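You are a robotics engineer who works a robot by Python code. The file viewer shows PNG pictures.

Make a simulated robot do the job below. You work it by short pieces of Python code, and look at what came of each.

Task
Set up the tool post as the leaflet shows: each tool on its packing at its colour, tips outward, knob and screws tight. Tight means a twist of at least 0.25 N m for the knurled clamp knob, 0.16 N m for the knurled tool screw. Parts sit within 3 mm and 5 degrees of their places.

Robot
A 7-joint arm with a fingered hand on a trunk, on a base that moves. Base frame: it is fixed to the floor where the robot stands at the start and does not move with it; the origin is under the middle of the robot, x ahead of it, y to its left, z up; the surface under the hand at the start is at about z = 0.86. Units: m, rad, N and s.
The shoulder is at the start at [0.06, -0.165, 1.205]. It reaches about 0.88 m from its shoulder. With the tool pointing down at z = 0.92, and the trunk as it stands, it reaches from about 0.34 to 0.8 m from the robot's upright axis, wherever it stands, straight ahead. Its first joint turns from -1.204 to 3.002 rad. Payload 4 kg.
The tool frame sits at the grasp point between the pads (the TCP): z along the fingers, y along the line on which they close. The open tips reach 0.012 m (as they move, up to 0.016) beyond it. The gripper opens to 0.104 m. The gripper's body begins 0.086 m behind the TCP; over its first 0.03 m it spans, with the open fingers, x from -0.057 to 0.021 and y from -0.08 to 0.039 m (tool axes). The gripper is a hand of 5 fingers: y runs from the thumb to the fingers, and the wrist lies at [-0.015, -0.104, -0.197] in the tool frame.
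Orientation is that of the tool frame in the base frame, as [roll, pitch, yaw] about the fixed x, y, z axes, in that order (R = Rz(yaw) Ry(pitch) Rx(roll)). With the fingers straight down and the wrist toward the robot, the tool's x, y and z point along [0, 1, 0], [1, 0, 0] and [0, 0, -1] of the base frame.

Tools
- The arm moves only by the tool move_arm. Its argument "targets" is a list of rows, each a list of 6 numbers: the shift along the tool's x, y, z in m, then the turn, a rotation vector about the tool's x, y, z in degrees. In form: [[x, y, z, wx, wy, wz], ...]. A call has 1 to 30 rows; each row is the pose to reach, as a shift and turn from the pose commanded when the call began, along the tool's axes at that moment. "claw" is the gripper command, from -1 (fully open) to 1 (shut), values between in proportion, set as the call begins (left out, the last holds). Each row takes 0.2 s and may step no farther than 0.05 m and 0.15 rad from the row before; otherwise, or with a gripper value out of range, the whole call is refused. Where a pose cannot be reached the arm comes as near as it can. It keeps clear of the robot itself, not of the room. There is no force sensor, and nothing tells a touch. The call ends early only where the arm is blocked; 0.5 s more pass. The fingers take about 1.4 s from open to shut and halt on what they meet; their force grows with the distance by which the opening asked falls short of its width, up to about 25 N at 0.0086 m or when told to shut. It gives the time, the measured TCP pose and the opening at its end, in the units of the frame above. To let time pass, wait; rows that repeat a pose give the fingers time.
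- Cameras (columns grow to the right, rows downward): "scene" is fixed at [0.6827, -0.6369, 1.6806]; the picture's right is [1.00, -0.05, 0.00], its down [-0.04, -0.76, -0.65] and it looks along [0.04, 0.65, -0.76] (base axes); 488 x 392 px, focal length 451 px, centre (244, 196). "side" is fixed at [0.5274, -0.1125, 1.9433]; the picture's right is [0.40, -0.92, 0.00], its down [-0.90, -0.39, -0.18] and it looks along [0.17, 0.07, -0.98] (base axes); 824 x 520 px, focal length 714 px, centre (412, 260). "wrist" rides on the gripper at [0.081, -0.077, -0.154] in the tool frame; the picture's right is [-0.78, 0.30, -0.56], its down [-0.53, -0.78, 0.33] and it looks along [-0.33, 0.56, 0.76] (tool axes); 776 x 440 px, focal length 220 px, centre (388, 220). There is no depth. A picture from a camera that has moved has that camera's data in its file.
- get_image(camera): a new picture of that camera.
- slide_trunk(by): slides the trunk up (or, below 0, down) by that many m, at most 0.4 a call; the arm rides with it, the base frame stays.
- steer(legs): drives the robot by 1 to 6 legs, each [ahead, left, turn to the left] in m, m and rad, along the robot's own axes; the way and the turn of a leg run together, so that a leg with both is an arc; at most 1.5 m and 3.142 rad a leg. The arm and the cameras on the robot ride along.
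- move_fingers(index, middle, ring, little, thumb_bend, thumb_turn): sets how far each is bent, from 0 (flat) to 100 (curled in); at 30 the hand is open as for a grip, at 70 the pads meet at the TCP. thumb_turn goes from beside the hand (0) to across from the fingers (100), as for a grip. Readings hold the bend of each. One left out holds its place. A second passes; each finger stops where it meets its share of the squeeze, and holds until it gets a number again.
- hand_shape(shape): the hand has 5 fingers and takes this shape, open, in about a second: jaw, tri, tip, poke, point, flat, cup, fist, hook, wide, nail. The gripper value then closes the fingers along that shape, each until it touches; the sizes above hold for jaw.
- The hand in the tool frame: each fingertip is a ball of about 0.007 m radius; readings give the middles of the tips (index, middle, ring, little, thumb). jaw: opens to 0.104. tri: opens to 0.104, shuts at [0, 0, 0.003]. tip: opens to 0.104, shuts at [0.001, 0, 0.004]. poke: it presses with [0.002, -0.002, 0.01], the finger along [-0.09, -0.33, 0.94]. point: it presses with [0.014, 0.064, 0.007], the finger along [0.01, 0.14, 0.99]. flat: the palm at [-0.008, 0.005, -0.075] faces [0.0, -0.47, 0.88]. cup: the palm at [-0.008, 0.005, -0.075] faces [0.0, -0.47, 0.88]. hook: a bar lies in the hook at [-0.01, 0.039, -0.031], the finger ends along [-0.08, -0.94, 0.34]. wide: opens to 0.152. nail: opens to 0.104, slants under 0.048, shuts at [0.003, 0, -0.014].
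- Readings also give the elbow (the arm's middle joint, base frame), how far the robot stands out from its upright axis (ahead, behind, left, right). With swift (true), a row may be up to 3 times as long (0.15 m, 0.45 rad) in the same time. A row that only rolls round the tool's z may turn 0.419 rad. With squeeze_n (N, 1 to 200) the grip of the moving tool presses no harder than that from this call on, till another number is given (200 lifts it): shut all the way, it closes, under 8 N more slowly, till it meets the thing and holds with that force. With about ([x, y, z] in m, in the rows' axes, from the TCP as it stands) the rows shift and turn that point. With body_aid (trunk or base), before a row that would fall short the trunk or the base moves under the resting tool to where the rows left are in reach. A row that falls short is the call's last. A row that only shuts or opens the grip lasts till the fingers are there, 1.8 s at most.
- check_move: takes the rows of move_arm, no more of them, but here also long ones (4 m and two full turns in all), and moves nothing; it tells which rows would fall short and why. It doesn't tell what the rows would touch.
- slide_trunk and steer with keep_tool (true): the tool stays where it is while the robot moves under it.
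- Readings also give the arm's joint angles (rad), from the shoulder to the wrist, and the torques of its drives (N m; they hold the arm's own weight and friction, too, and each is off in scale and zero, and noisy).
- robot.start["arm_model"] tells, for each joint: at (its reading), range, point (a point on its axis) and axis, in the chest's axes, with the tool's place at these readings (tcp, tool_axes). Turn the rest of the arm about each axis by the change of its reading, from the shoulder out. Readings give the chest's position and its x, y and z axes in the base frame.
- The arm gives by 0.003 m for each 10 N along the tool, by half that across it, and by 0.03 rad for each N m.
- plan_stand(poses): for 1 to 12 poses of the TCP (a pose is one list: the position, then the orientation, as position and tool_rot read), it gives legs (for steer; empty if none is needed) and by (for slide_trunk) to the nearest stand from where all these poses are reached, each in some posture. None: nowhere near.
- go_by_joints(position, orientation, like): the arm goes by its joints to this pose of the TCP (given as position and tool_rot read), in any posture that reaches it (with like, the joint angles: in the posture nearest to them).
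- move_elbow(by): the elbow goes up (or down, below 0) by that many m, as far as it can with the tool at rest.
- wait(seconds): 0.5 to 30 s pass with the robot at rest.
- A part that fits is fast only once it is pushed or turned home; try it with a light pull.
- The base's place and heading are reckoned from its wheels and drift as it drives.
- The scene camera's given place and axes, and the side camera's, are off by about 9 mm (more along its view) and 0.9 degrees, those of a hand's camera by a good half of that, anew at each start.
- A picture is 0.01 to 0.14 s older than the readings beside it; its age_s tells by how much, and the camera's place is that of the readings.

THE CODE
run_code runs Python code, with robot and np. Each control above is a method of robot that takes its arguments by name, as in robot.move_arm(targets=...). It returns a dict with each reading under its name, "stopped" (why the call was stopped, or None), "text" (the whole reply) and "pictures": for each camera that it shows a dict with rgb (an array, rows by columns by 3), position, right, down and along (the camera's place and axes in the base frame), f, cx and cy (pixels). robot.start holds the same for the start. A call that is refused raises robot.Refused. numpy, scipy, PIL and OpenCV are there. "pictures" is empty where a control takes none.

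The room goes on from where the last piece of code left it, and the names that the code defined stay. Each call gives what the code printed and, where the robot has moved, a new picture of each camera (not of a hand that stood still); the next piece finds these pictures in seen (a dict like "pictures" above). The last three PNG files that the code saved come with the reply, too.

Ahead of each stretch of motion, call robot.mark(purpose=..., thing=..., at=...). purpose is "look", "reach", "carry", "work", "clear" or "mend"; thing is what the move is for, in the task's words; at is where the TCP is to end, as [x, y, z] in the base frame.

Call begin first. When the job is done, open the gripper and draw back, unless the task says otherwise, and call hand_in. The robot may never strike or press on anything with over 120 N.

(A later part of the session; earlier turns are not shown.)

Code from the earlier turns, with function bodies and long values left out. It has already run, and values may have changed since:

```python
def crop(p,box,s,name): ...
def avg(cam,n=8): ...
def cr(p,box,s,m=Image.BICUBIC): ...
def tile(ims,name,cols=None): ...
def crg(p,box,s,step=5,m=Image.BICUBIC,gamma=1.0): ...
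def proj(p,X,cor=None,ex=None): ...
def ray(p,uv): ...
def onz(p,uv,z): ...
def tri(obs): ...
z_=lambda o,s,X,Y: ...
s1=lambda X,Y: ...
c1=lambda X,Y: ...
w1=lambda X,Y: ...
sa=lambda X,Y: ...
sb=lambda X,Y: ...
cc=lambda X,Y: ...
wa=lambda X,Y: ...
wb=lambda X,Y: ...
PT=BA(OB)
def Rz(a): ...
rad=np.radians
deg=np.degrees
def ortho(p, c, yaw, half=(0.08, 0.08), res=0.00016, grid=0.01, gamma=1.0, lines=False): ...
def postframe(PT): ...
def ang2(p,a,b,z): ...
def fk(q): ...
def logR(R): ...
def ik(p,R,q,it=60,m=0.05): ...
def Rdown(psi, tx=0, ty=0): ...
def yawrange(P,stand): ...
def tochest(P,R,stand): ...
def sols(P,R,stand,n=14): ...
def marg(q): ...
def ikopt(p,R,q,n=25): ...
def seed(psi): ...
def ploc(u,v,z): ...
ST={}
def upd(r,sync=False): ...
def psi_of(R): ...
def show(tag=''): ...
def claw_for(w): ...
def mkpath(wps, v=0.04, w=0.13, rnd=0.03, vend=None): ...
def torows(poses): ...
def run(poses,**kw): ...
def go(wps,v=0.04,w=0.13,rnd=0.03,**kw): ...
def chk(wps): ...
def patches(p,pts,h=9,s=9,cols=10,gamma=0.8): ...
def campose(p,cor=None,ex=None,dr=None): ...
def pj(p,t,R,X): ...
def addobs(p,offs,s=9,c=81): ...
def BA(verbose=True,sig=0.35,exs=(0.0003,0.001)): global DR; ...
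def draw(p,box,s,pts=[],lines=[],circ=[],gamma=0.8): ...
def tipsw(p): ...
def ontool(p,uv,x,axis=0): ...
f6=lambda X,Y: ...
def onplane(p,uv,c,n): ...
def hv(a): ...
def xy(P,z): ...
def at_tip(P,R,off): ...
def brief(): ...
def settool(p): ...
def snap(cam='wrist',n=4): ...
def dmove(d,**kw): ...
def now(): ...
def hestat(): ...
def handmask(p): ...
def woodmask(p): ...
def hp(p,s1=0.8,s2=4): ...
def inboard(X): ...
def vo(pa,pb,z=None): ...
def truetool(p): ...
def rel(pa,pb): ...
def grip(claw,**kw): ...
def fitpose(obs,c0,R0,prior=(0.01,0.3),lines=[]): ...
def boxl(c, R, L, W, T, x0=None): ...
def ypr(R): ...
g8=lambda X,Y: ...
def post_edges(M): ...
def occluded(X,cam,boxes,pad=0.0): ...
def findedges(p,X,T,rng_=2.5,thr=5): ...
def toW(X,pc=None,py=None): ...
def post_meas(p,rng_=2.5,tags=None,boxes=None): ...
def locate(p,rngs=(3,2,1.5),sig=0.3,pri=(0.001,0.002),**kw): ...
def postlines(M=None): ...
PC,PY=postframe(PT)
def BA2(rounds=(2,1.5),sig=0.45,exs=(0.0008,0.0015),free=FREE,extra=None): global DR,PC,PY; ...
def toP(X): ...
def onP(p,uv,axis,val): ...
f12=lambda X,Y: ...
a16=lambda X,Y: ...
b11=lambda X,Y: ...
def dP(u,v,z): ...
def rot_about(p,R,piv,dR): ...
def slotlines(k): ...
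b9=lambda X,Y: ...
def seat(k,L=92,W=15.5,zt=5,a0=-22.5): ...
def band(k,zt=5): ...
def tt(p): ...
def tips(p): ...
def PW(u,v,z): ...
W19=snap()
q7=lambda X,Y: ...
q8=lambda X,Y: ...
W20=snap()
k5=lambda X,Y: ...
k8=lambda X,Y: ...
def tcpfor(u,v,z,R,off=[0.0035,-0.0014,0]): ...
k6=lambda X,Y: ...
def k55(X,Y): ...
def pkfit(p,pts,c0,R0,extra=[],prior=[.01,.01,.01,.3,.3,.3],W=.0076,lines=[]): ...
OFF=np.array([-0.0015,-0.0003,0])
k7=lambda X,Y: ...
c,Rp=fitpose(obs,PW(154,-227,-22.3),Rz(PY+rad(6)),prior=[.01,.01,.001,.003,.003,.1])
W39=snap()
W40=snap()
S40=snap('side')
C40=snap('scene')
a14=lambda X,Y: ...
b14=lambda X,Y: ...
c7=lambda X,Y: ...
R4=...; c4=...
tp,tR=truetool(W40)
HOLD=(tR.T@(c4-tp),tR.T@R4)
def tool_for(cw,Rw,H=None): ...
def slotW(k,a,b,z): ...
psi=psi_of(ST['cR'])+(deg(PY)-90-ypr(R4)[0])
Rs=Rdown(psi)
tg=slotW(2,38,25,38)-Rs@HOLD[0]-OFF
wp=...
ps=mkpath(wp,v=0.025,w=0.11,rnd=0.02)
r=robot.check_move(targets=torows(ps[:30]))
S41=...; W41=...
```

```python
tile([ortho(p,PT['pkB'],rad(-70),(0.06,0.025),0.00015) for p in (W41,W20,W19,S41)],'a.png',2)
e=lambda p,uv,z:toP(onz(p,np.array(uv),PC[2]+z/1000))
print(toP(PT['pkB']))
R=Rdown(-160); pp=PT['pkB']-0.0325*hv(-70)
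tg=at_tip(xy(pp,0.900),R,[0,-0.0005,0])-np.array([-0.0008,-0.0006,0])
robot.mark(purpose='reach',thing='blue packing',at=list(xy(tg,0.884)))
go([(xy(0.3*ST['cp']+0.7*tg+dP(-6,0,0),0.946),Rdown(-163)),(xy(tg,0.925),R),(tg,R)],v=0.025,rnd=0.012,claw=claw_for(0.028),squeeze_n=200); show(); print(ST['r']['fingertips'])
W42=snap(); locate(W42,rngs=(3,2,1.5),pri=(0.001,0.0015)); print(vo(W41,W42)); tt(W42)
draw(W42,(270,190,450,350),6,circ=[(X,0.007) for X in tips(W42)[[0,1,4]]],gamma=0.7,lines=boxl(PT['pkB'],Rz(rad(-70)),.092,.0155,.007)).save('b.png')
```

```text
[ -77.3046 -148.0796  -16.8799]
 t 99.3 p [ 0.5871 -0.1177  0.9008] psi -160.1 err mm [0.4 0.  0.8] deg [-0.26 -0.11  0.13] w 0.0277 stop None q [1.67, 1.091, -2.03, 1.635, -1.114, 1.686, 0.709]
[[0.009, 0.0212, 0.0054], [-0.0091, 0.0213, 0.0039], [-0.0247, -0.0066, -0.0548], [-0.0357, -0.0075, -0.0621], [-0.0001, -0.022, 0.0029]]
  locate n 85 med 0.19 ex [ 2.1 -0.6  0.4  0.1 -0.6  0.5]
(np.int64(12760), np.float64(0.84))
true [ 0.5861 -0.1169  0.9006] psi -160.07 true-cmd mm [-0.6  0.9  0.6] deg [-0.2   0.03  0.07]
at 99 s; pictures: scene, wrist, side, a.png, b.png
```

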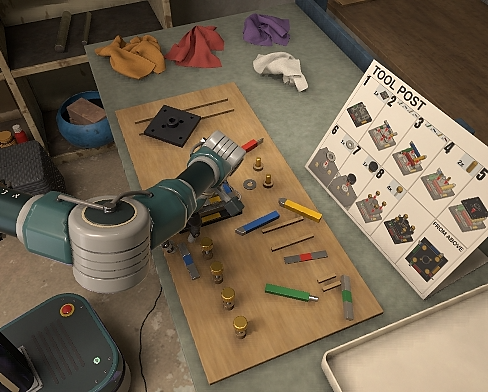

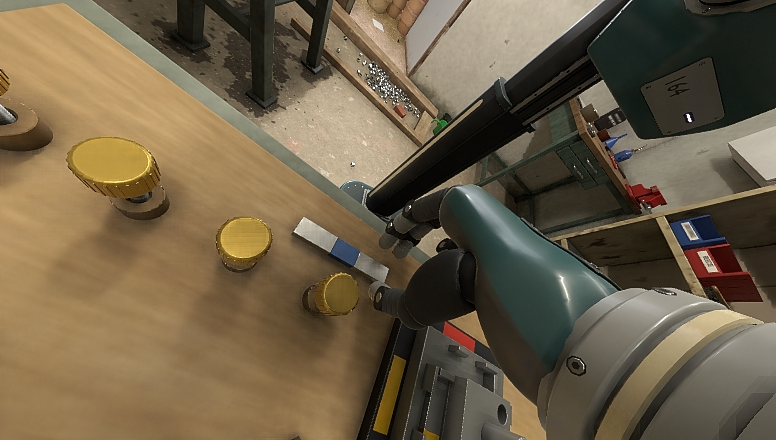

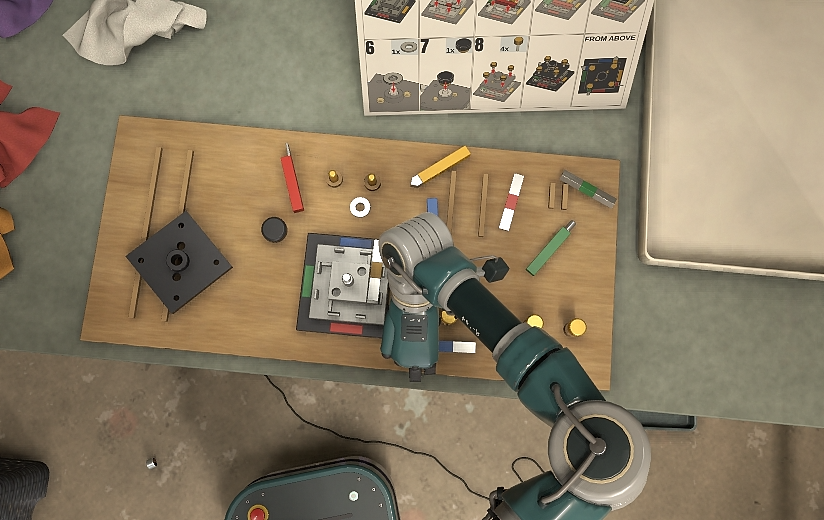

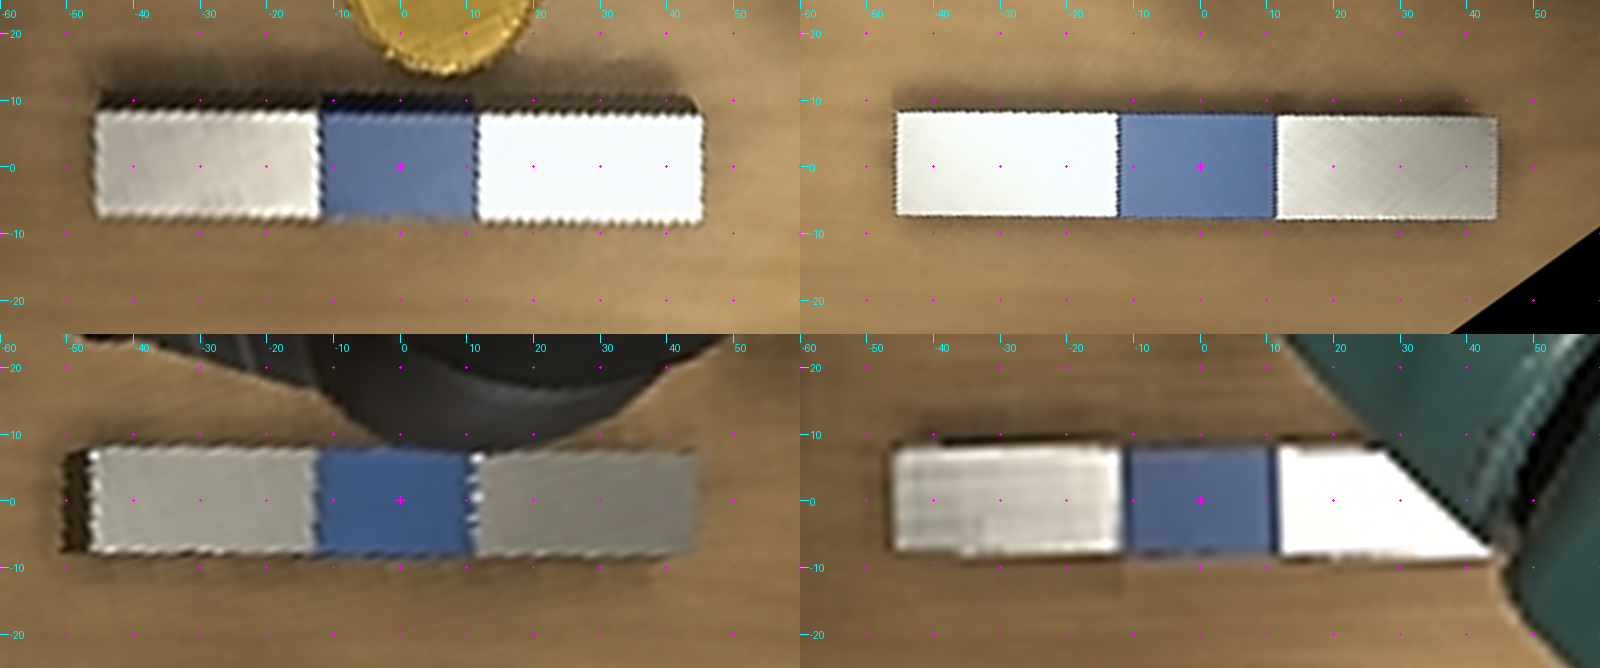

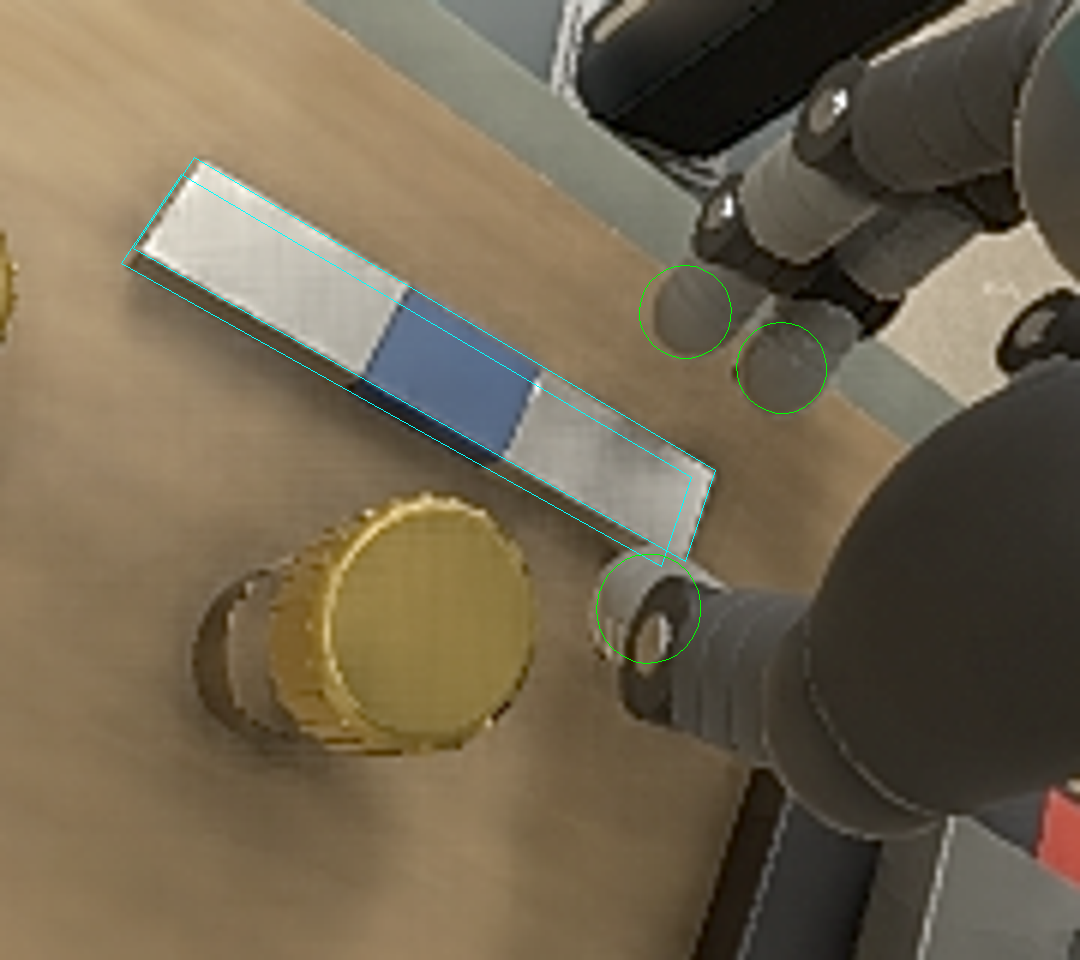

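```python
LP,BP,WP=0.04525,0.0118,0.00785
def pkfit(p,pts,c0,R0,extra=[],prior=[.01,.01,.01,.3,.3,.3],lines=[]):
    keys={'bL':[-LP,WP,0],'bR':[-LP,-WP,0],'1L':[-BP,WP,0],'1R':[-BP,-WP,0],'2L':[BP,WP,0],'2R':[BP,-WP,0],'tL':[LP,WP,0],'tR':[LP,-WP,0]}
    c,R=fitpose([(p,keys[k],uv) for k,uv in pts.items()]+[(q,keys[k],uv) for q,k,uv in extra],c0,R0,prior=prior,lines=lines)
    tp,tR=truetool(p); print('  centre',np.round(toP(c),1),'ypr',ypr(R),'butt',np.round(toP(c+R@[-LP,0,0]),1),'tail',np.round(toP(c+R@[LP,0,0]),1),'| tool: centre',np.round(tR.T@(c-tp)*1000,1),'axis',np.round(tR.T@R[:,0],3))
    return c,R
k6=lambda X,Y:(270+X/6,190+Y/6)
c,Rp=pkfit(W42,{'bL':k6(203,160),'bR':k6(140,247),'1L':k6(411,288),'1R':k6(364,373),'2L':k6(541,372),'2R':k6(500,457),'tL':k6(715,472),'tR':k6(685,559)},PT['pkB'],Rz(rad(110)),prior=[.01,.01,.002,.003,.003,.1])
tp,tR=truetool(W42); R=Rdown(ypr(Rp)[0]+90-360)
tg=at_tip(c+Rp@[0.032,0,0],R,[0,-0.0004,0])-(tp-ST['cp'])*[1,1,0]; print((tg-ST['cp'])*1000)
run([(xy(tg,0.893),R),(xy(tg,0.887),R),(xy(tg,0.8842),R)]); show(); brief()
run([(ST['cp'],R)]*5,claw=1.0,squeeze_n=12); show(); print(ST['r']['fingertips'])
robot.mark(purpose='carry',thing='blue packing',at=list(slotW(0,36.4,66,12)))
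run([(xy(tg,z),R) for z in (0.890,0.897)]); show(); print(ST['r']['fingertips'])
W43=snap(); print(vo(W42,W43)); tt(W43)
crg(W43,(280,200,440,320),7,gamma=0.7).save('a.png')
```

```text
res [ 0.2 -0.3  0.2  0.4 -0.  -0.5 -0.4  0.7  0.3 -1.   0.4  0.2 -0.3 -0.2 -0.4  0.6] sd mm [0.3 0.1 0.6] deg [0.2 0.2 0.2]
  centre [ -77.3 -147.8  -16.6] ypr [109.47  -0.05  -0.03] butt [ -75.3 -193.   -16.7] tail [ -79.4 -102.6  -16.6] | tool: centre [33.6  0.1 19.1] axis [-1.    -0.008 -0.001]
[  0.2666  -1.5751 -18.4811]
 t 100.4 p [ 0.586  -0.1185  0.8849] psi -160.7 err mm [-1.   0.8  0.7] deg [-0.21 -0.11  0.17] w 0.0277 stop None q [1.639, 1.086, -2.033, 1.621, -1.124, 1.655, 0.698]
   tips [0.009, 0.0212, 0.0054] [-0.0001, -0.022, 0.0029] bend [59.0, 59.0, 95.0, 96.0, 60.0, 100.0] tq [10.31, 0.34, 7.01, 0.17, 0.76, 0.4, -0.06]
 t 102.6 p [ 0.5864 -0.1183  0.8849] psi -160.6 err mm [-0.6  1.   0.7] deg [-0.09 -0.23  0.06] w 0.0121 stop None q [1.637, 1.086, -2.033, 1.62, -1.124, 1.655, 0.696]
[[0.0092, 0.0113, 0.0037], [-0.0085, 0.012, 0.0036], [-0.0248, -0.0044, -0.0647], [-0.0359, -0.0068, -0.0702], [0.0001, -0.0143, 0.0023]]
 t 103.5 p [ 0.5864 -0.1195  0.8975] psi -160.7 err mm [-0.6 -0.2  0.5] deg [-0.09 -0.23  0.17] w 0.0087 stop None q [1.667, 1.091, -2.042, 1.628, -1.112, 1.669, 0.703]
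[[0.0077, 0.0089, 0.0032], [-0.0088, 0.0087, 0.003], [-0.0248, -0.0044, -0.0647], [-0.0371, -0.0062, -0.0695], [-0.0004, -0.0089, 0.0015]]
(np.int64(23213), np.float64(0.9))
true [ 0.5863 -0.1181  0.8978] psi -160.59 true-cmd mm [-0.6  1.2  0.8] deg [-0.16 -0.18  0.06]
at 104 s; pictures: scene, wrist, side, a.png
```

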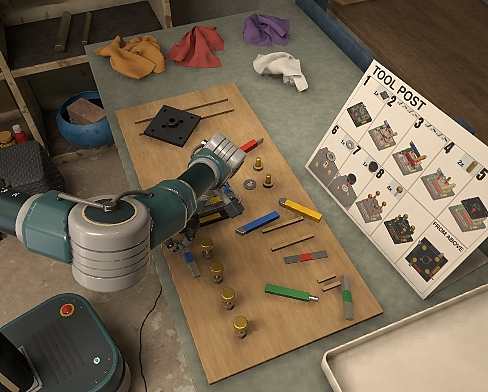

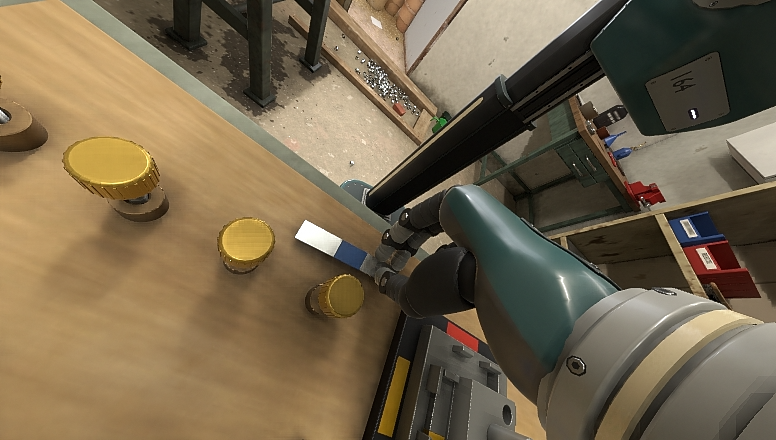

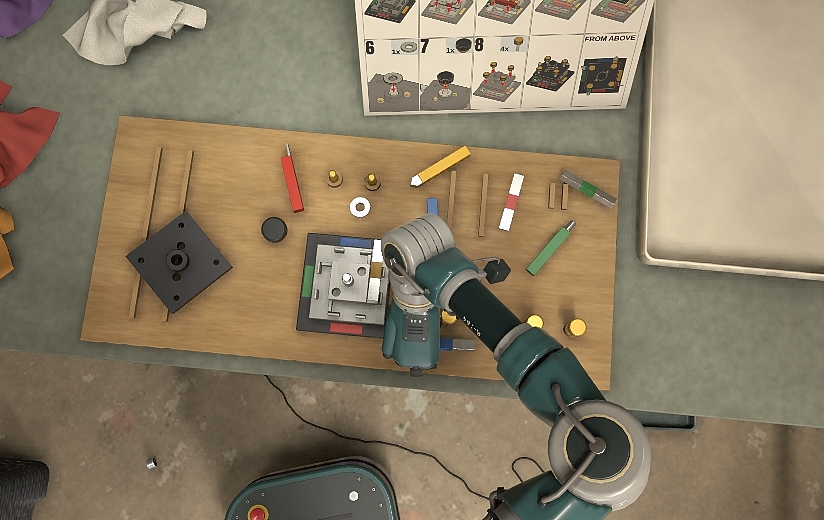

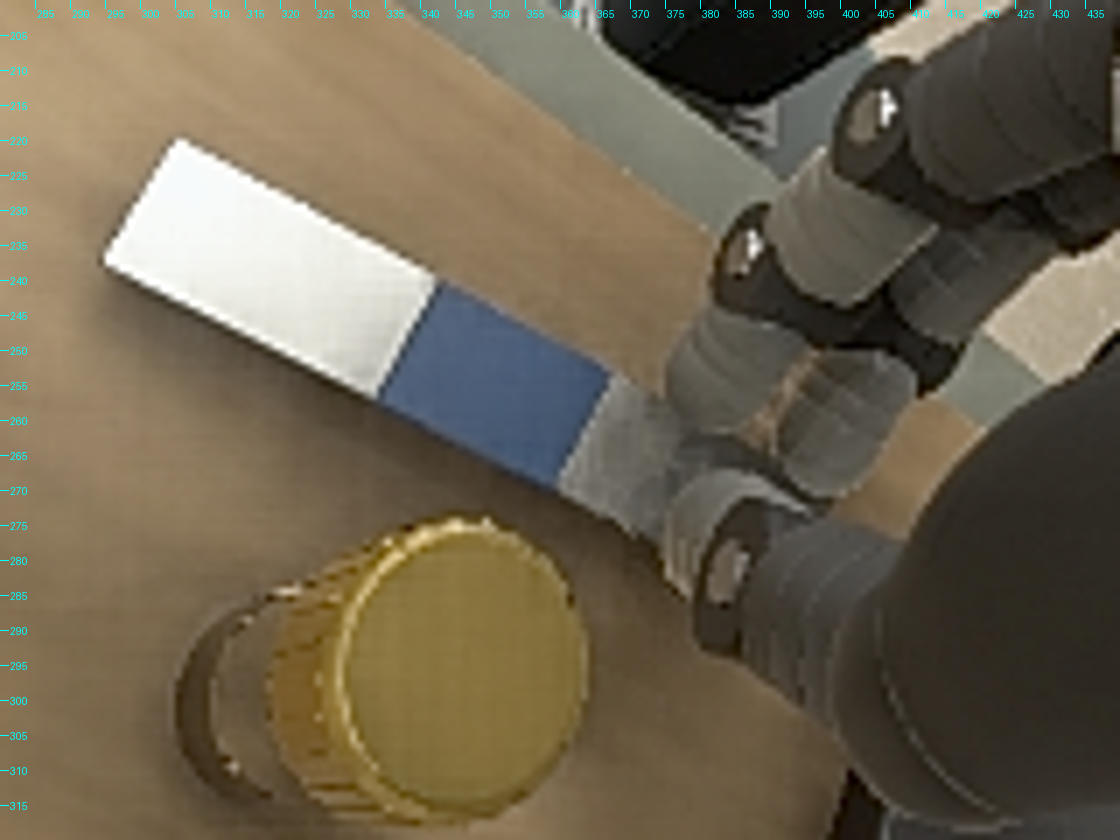

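```python
k7=lambda X,Y:(280+X/7,200+Y/7)
S43=snap('side'); C43=snap('scene')
c2,R2=pkfit(W43,{'bL':k7(180,137),'bR':k7(102,259),'1L':k7(441,280),'1R':k7(376,398),'2L':k7(612,373),'2R':k7(556,485)},c+[0,0,0.005],Rp)
tile([draw(C43,(155,225,215,290),12,lines=boxl(c2,R2,.0905,.0157,.008),gamma=0.6),draw(S43,(425,325,485,370),12,lines=boxl(c2,R2,.0905,.0157,.008)[:1],gamma=0.8)],'a.png')
```

```text
res [-0.1  0.2  0.2 -0.1 -0.1 -0.2  0.2 -0.  -0.1 -0.4 -0.1  0.6] sd mm [0.4 0.2 0.9] deg [3.8 2.7 0.9]
  centre [ -73.8 -146.7   -9.9] ypr [109.44  -6.86  10.89] butt [ -71.8 -191.6  -15.3] tail [ -75.8 -101.8   -4.5] | tool: centre [31.4 -3.9  9.5] axis [-0.993  0.001 -0.116]
at 104 s; pictures: a.png
```

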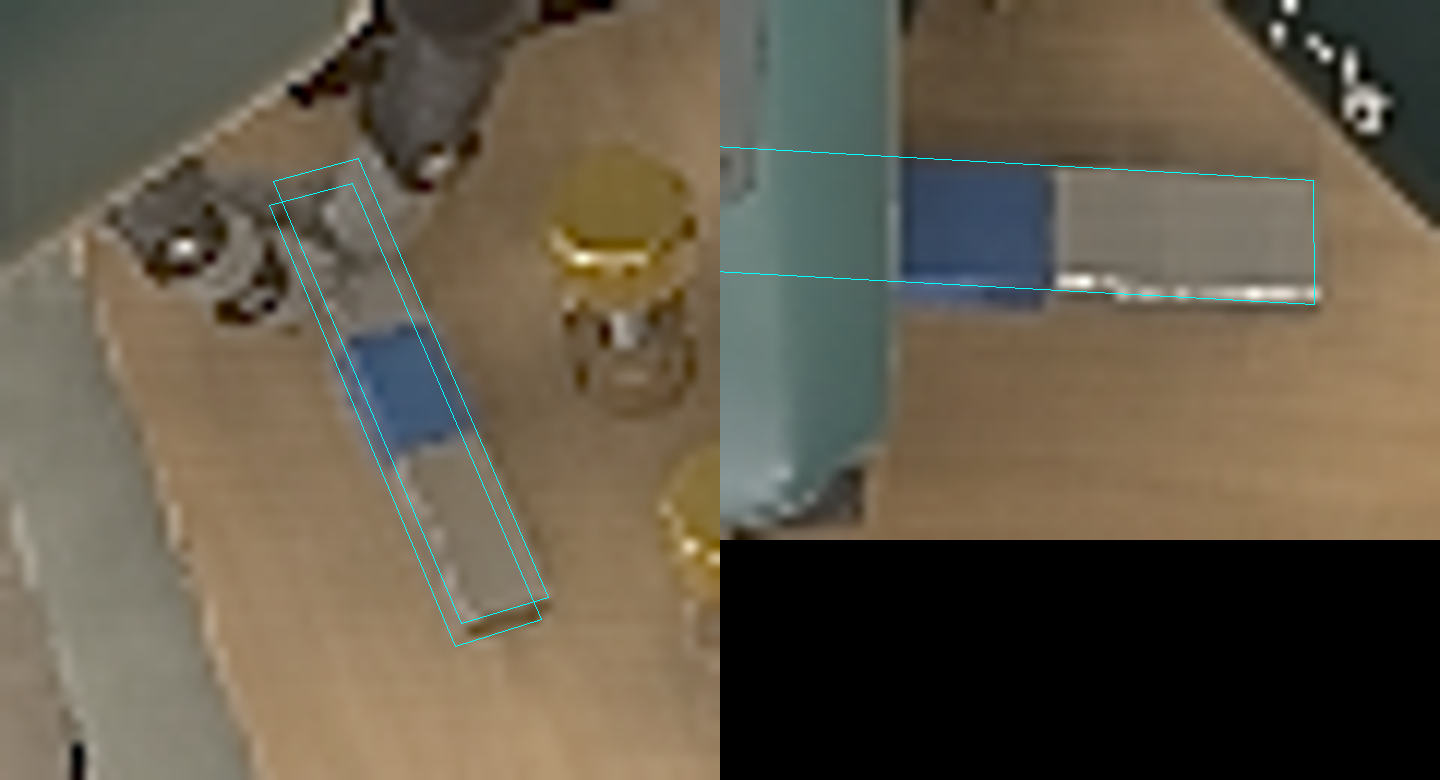

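```python
robot.mark(purpose='mend',thing='blue packing',at=list(ST['cp']+dP(-8,2,-14)))
p1=ST['cp'].copy(); R=ST['cR'].copy()
p2=xy(p1,0.8865)+dP(-8,12,0)
run([(p1+dP(-3,4,-3),R),(p1+dP(-6,9,-7),R),(p2,R)])
p3=p2+R@[0.0097,-0.002,0]
run([(p2,R)]*2+[(p2+[0,0,0.002],R),(p3+[0,0,0.002],R)],claw=claw_for(0.030),squeeze_n=200); show(); print(ST['r']['fingertips'])
W44=snap(); print(vo(W42,W44)); tt(W44)
crg(W44,(280,200,440,320),7,gamma=0.7).save('a.png')
```

```text
t 106.8 p [ 0.5824 -0.119   0.8886] psi -160.8 err mm [ 1.4 -0.4  0.1] deg [-0.09 -0.17  0.29] w 0.0313 stop None q [1.649, 1.093, -2.04, 1.642, -1.121, 1.649, 0.71]
[[0.0084, 0.0221, 0.0037], [-0.0088, 0.022, 0.0037], [-0.0245, -0.0067, -0.0554], [-0.036, -0.0077, -0.0622], [0.0003, -0.0247, 0.0025]]
(np.int64(19131), np.float64(0.89))
true [ 0.5809 -0.1184  0.8895] psi -160.61 true-cmd mm [-0.1  0.2  1. ] deg [-0.16 -0.05  0.08]
at 107 s; pictures: scene, wrist, side, a.png
```

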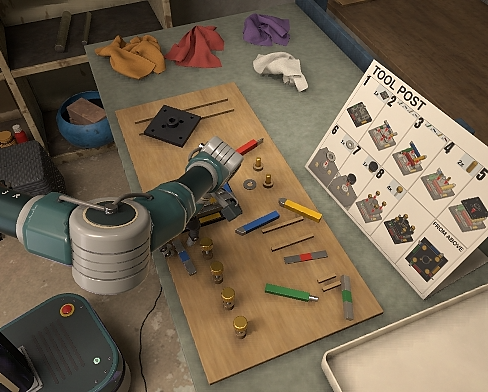

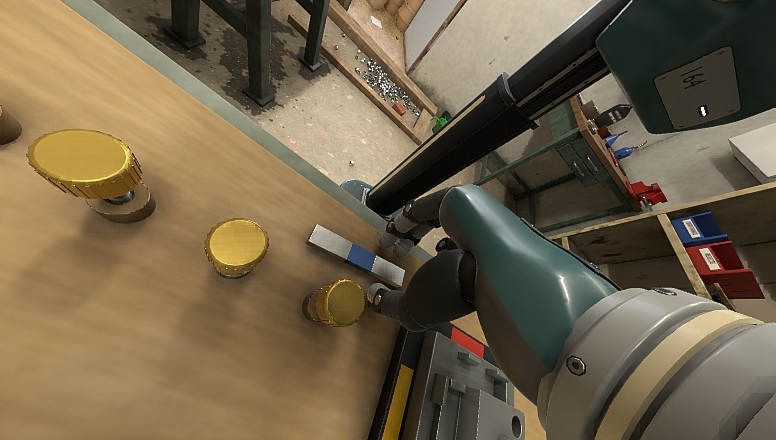

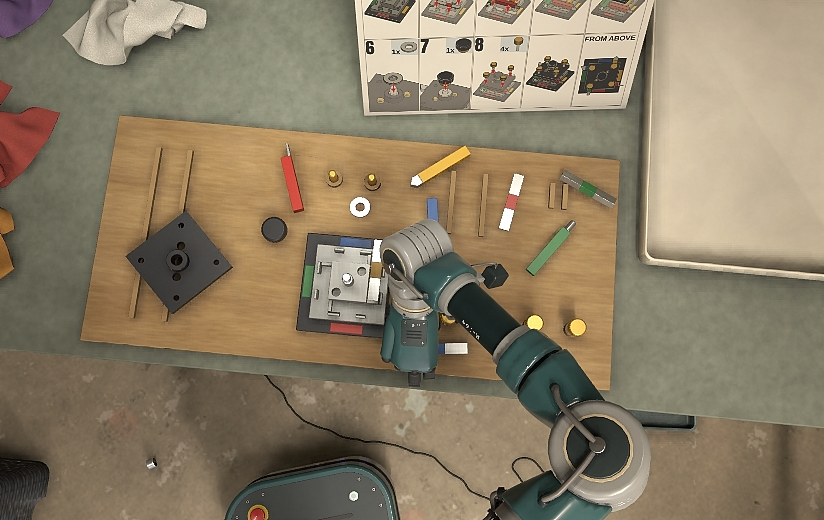

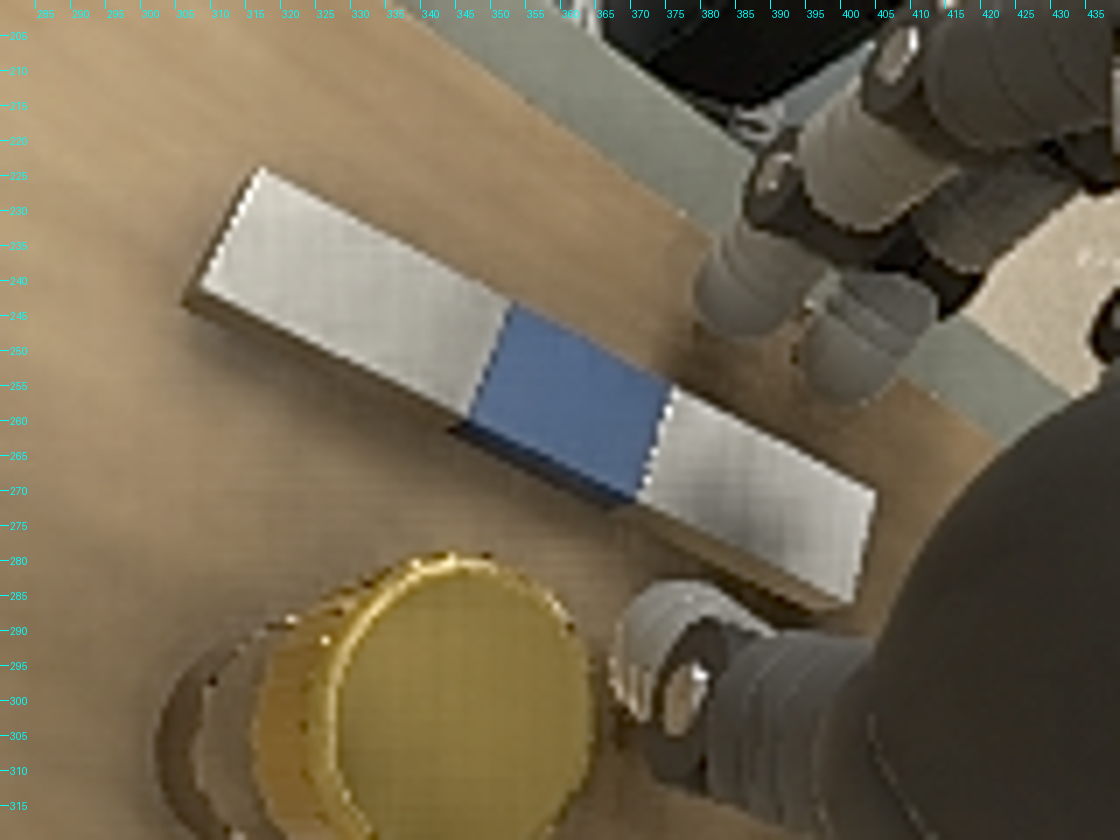

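```python
c,Rp=pkfit(W44,{'bL':k7(264,167),'bR':k7(201,290),'1L':k7(514,301),'1R':k7(468,417),'2L':k7(675,384),'2R':k7(638,500),'tL':k7(877,493),'tR':k7(852,603)},PW(-82,-135,-17),Rz(rad(112)),prior=[.01,.01,.002,.003,.003,.1])
for T in (0.006,0.007,0.008,0.009): print(T,proj(W44,c+Rp@[-LP,-WP,-T])-k7(180,307))
tp,tR=truetool(W44); R=Rdown(ypr(Rp)[0]+90-360)
tg=at_tip(c+Rp@[0.0225,0,0],R,[0,-0.001,0])-(tp-ST['cp'])*[1,1,0]; print((tg-ST['cp'])*1000)
robot.mark(purpose='reach',thing='blue packing',at=list(xy(tg,0.882)))
run([(xy(tg,0.886),R),(xy(tg,0.8805),R)]); show(); brief()
W45=snap(); print(vo(W44,W45)); tt(W45)
run([(ST['cp'],R)]*5,claw=1.0,squeeze_n=18); show(); print(ST['r']['fingertips'])
W46=snap()
robot.mark(purpose='carry',thing='blue packing',at=list(slotW(0,36.4,46,20)))
run([(xy(tg,z),R) for z in (0.886,0.893)]); show(); print(ST['r']['fingertips'])
W47=snap(); print(vo(W44,W46),vo(W44,W47)); tt(W47)
tile([crg(p,(295,210,420,310),6.5,gamma=0.7) for p in (W46,W47)],'a.png')
```

```text
res [-0.2  0.1  0.  -0.3  0.2 -0.   0.3  0.3 -0.1  0.1  0.1  0.1 -0.1 -0.3 -0.1  0.2] sd mm [0.3 0.2 0.6] deg [0.2 0.2 0.2]
  centre [ -82.1 -136.   -16.8] ypr [113.25  -0.03   0.01] butt [ -77.1 -181.   -16.8] tail [-87.2 -91.  -16.7] | tool: centre [21.9 -1.3  8.1] axis [-0.998  0.067  0.   ]
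0.006 [ 0.7855 -0.7276]
0.007 [ 0.4246 -0.4013]
0.008 [ 0.0668 -0.078 ]
0.009 [-0.2877  0.2425]
[-1.3139  0.107  -7.1121]
 t 107.7 p [ 0.5792 -0.1181  0.8837] psi -156.9 err mm [-0.4  0.4  3.2] deg [ 0.09 -0.17  0.11] w 0.0316 stop None q [1.637, 1.079, -2.044, 1.653, -1.154, 1.653, 0.672]
   tips [0.0084, 0.023, 0.0041] [0.0004, -0.0233, 0.0035] bend [58.0, 58.0, 95.0, 96.0, 58.0, 100.0] tq [8.79, -0.42, 6.41, 0.22, 0.66, -0.02, -0.13]
(np.int64(23489), np.float64(0.89))
true [ 0.579  -0.1178  0.8843] psi -156.69 true-cmd mm [-0.6  0.7  3.8] deg [ 0.09  0.1  -0.06]
 t 109.3 p [ 0.5808 -0.1202  0.8846] psi -156.8 err mm [ 1.2 -1.7  4.1] deg [-0.26 -0.06  0.06] w 0.0078 stop None q [1.637, 1.077, -2.044, 1.648, -1.15, 1.658, 0.67]
[[0.0093, 0.0098, 0.0046], [-0.0087, 0.0111, 0.0041], [-0.0256, -0.0077, -0.0567], [-0.0359, -0.0077, -0.0634], [-0.001, -0.0163, 0.0033]]
 t 110.2 p [ 0.5791 -0.1184  0.8941] psi -156.8 err mm [-0.5  0.1  1.1] deg [-0.03 -0.11  0.06] w 0.0043 stop None q [1.655, 1.091, -2.035, 1.667, -1.148, 1.674, 0.682]
[[0.0091, 0.0051, 0.0036], [-0.0096, 0.0086, 0.0035], [-0.0253, -0.0057, -0.064], [-0.036, -0.0071, -0.0687], [-0.0008, -0.0102, 0.0026]]
(np.int64(23438), np.float64(0.88)) (np.int64(24188), np.float64(0.88))
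true [ 0.5786 -0.1187  0.8933] psi -156.71 true-cmd mm [-1.  -0.2  0.3] deg [-0.03  0.07 -0.04]
at 110 s; pictures: scene, wrist, side, a.png
```

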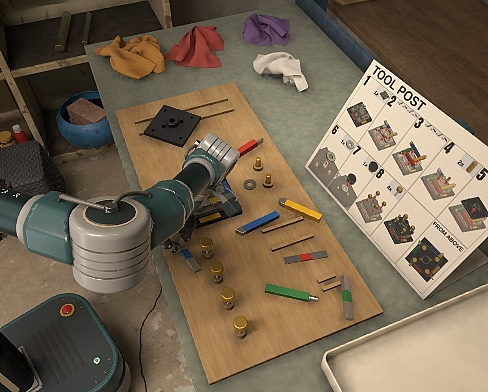

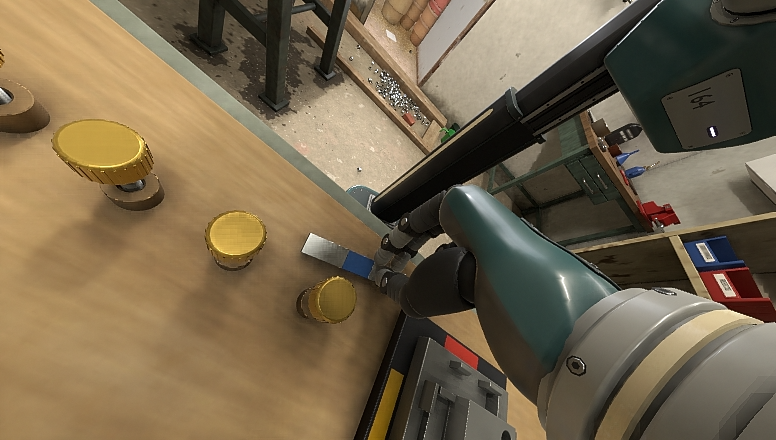

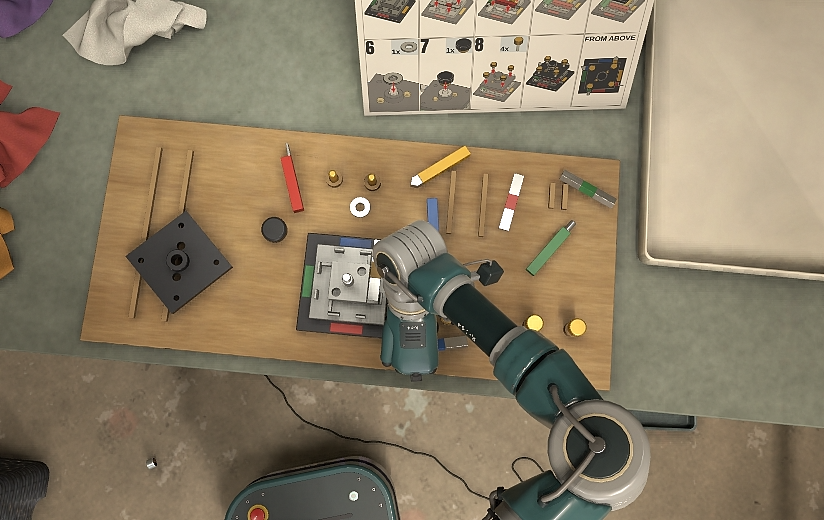

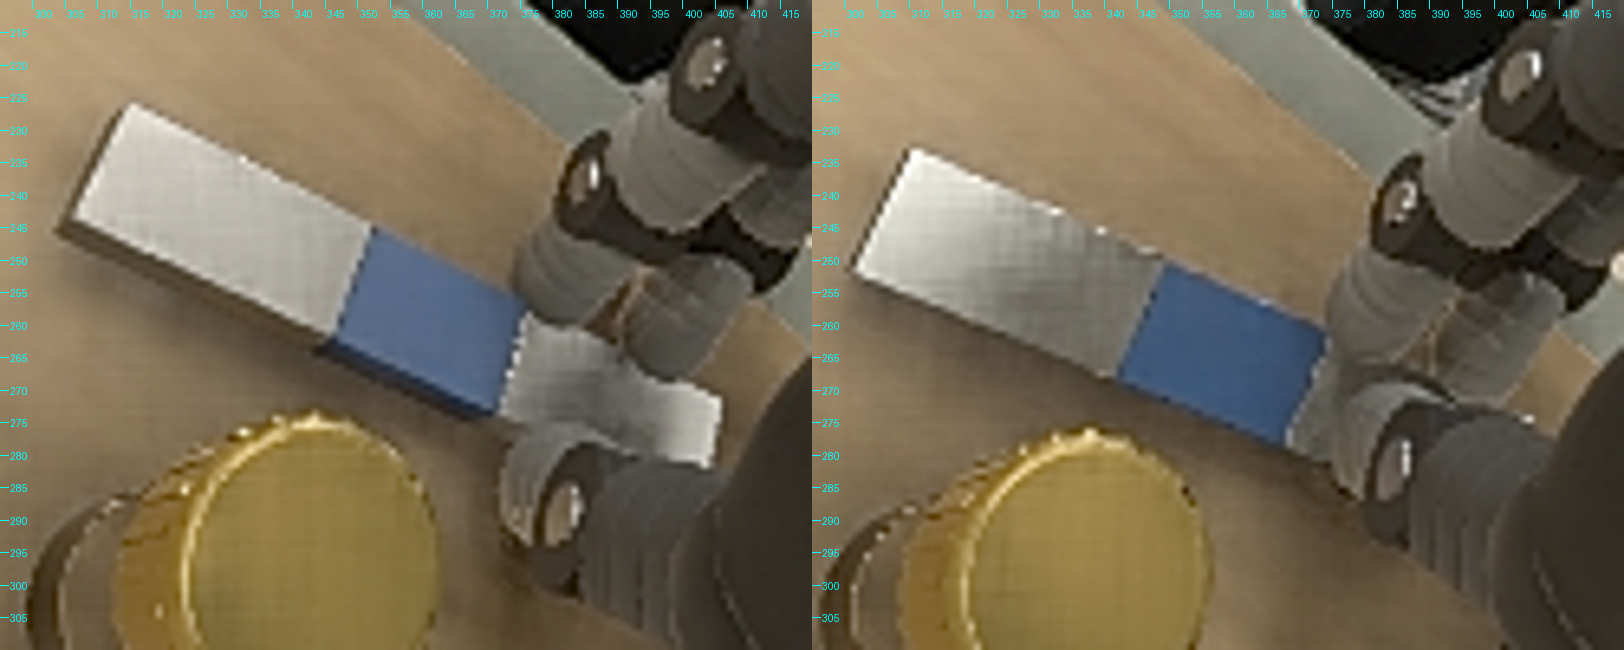

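```python
S47=snap('side'); C47=snap('scene')
k65=lambda X,Y:(295+(X%812)/6.5,210+Y/6.5)
c2,R2=pkfit(W46,{'bL':k65(133,101),'bR':k65(72,217),'1L':k65(374,225),'1R':k65(333,339),'2L':k65(530,304),'2R':k65(496,412),'tL':k65(722,398)},c,Rp,prior=[.01,.01,.01,.003,.003,.1])
print((tips(W46)[[0,1,4]]-c2)@R2*1000)
tile([crg(C47,(160,230,210,285),14,gamma=0.6),crg(S47,(430,325,480,365),14,gamma=0.8)],'a.png')
```

```text
res [-0.3 -0.   0.2  0.1  0.2 -0.1  0.1 -0.1 -0.3 -0.4 -0.   0.3 -0.   0.2] sd mm [0.4 0.1 0.7] deg [0.2 0.2 0.2]
  centre [ -79.4 -136.   -17.2] ypr [117.89  -0.04   0.01] butt [ -70.7 -180.4  -17.2] tail [-88.  -91.6 -17.2] | tool: centre [23.  -4.6  4.1] axis [-0.997  0.08  -0.002]
[[ 14.8469  13.2987  -0.4535]
 [ 32.8943  13.1469   0.0023]
 [ 23.0208 -13.5498   0.7019]]
at 110 s; pictures: a.png
```

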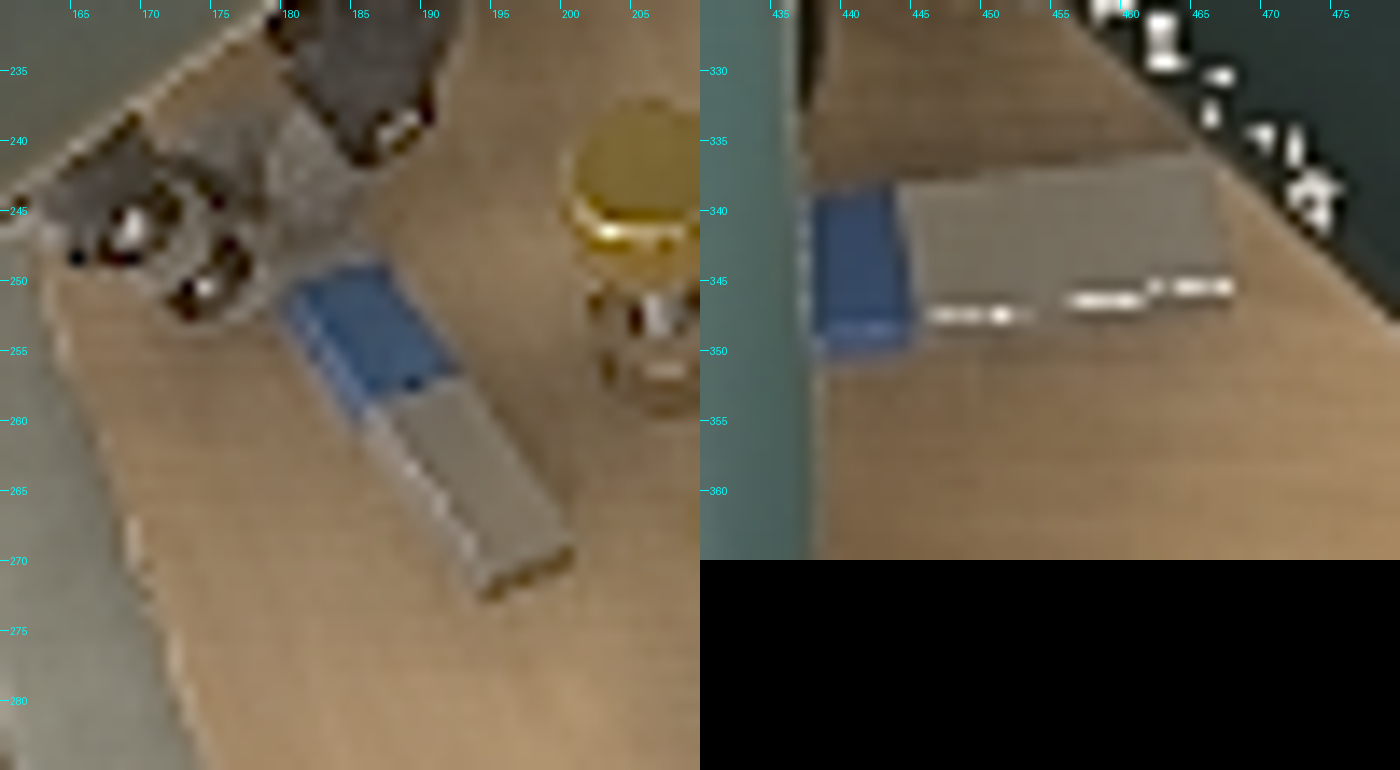

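```python
a14=lambda X,Y:(160+X/14,230+Y/14); b14=lambda X,Y:(430+(X-700)/14,325+Y/14)
c3,R3=pkfit(W47,{'bL':k65(913,147),'bR':k65(855,272),'1L':k65(1163,259),'1R':k65(1115,376),'2L':k65(1331,333),'2R':k65(1287,446)},c2,R2,
 extra=[(C47,'bR',a14(565,540)),(C47,'bL',a14(478,572)),(C47,'1R',a14(462,375)),(C47,'1L',a14(372,402)),(C47,'2R',a14(385,262)),(S47,'bR',b14(1203,150)),(S47,'bL',b14(1230,287)),(S47,'1R',b14(893,182)),(S47,'1L',b14(915,322))])
print((tips(W47)[[0,1,4]]-c3)@R3*1000)
```

```text
res [ 0.2 -0.1 -0.5 -0.1  0.9  0.   0.2  0.4 -0.2 -0.4 -0.5  0.1  0.8  0.2  0.5  0.5 -0.2 -0.2 -0.2  0.3 -0.3 -0.5  0.  -0.1 -0.2  0.1 -0.   0.1 -0.   0.1] sd mm [0.2 0.1 0.5] deg [2.6 0.9 0.3]
  centre [ -75.4 -135.4  -11.9] ypr [118.67  -3.9   16.49] butt [ -66.2 -179.6  -15. ] tail [-84.6 -91.2  -8.9] | tool: centre [22.7 -8.8  7.2] axis [-0.993  0.093 -0.069]
[[15.0196 12.7531 -1.1105]
 [33.9267 14.0709 -2.7634]
 [23.4911 -2.628   3.8647]]
at 110 s; pictures: none, as the robot has not moved
```

```python
robot.mark(purpose='mend',thing='blue packing',at=list(ST['cp']+dP(0,-9,-25)))
p1=ST['cp'].copy(); R=ST['cR'].copy()
run([(xy(p1,0.889)+dP(-2,0,0),R),(xy(p1,0.8865)+dP(-4,0,0),R)])
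p1=ST['cp'].copy(); Rn=Rdown(-152)
run([(p1,R)]*2+[(xy(p1,0.896),R),(xy(p1,0.905)+dP(0,-3,0),Rdown(-154.5)),(xy(p1,0.907)+dP(0,-5,0),Rn)],claw=claw_for(0.034),squeeze_n=200)
upd(robot.hand_shape(shape='nail'))
p1=ST['cp'].copy()
run([(xy(p1,z),Rn) for z in (0.907,0.906,0.904,0.900,0.894,0.888,0.884)],claw=claw_for(0.028)); show(); print(ST['r']['fingertips'])
W48=snap(); print(vo(W44,W48)); tt(W48)
crg(W48,(280,200,440,320),7,gamma=0.7).save('a.png')
```

```text
t 117.3 p [ 0.5779 -0.1241  0.8826] psi -152.3 err mm [ 0.6  0.4 -1.4] deg [-0.09 -0.23  0.28] w 0.0286 stop None q [1.642, 1.084, -2.054, 1.679, -1.187, 1.67, 0.62]
[[0.0019, 0.0212, -0.0134], [-0.0093, -0.0036, -0.0465], [-0.0248, -0.0072, -0.0548], [-0.0355, -0.0079, -0.0619], [0.0012, -0.022, -0.0151]]
(np.int64(23428), np.float64(0.88))
true [ 0.5765 -0.1238  0.8847] psi -152.11 true-cmd mm [-0.7  0.7  0.7] deg [-0.17 -0.1   0.11]
at 117 s; pictures: scene, wrist, side, a.png
```

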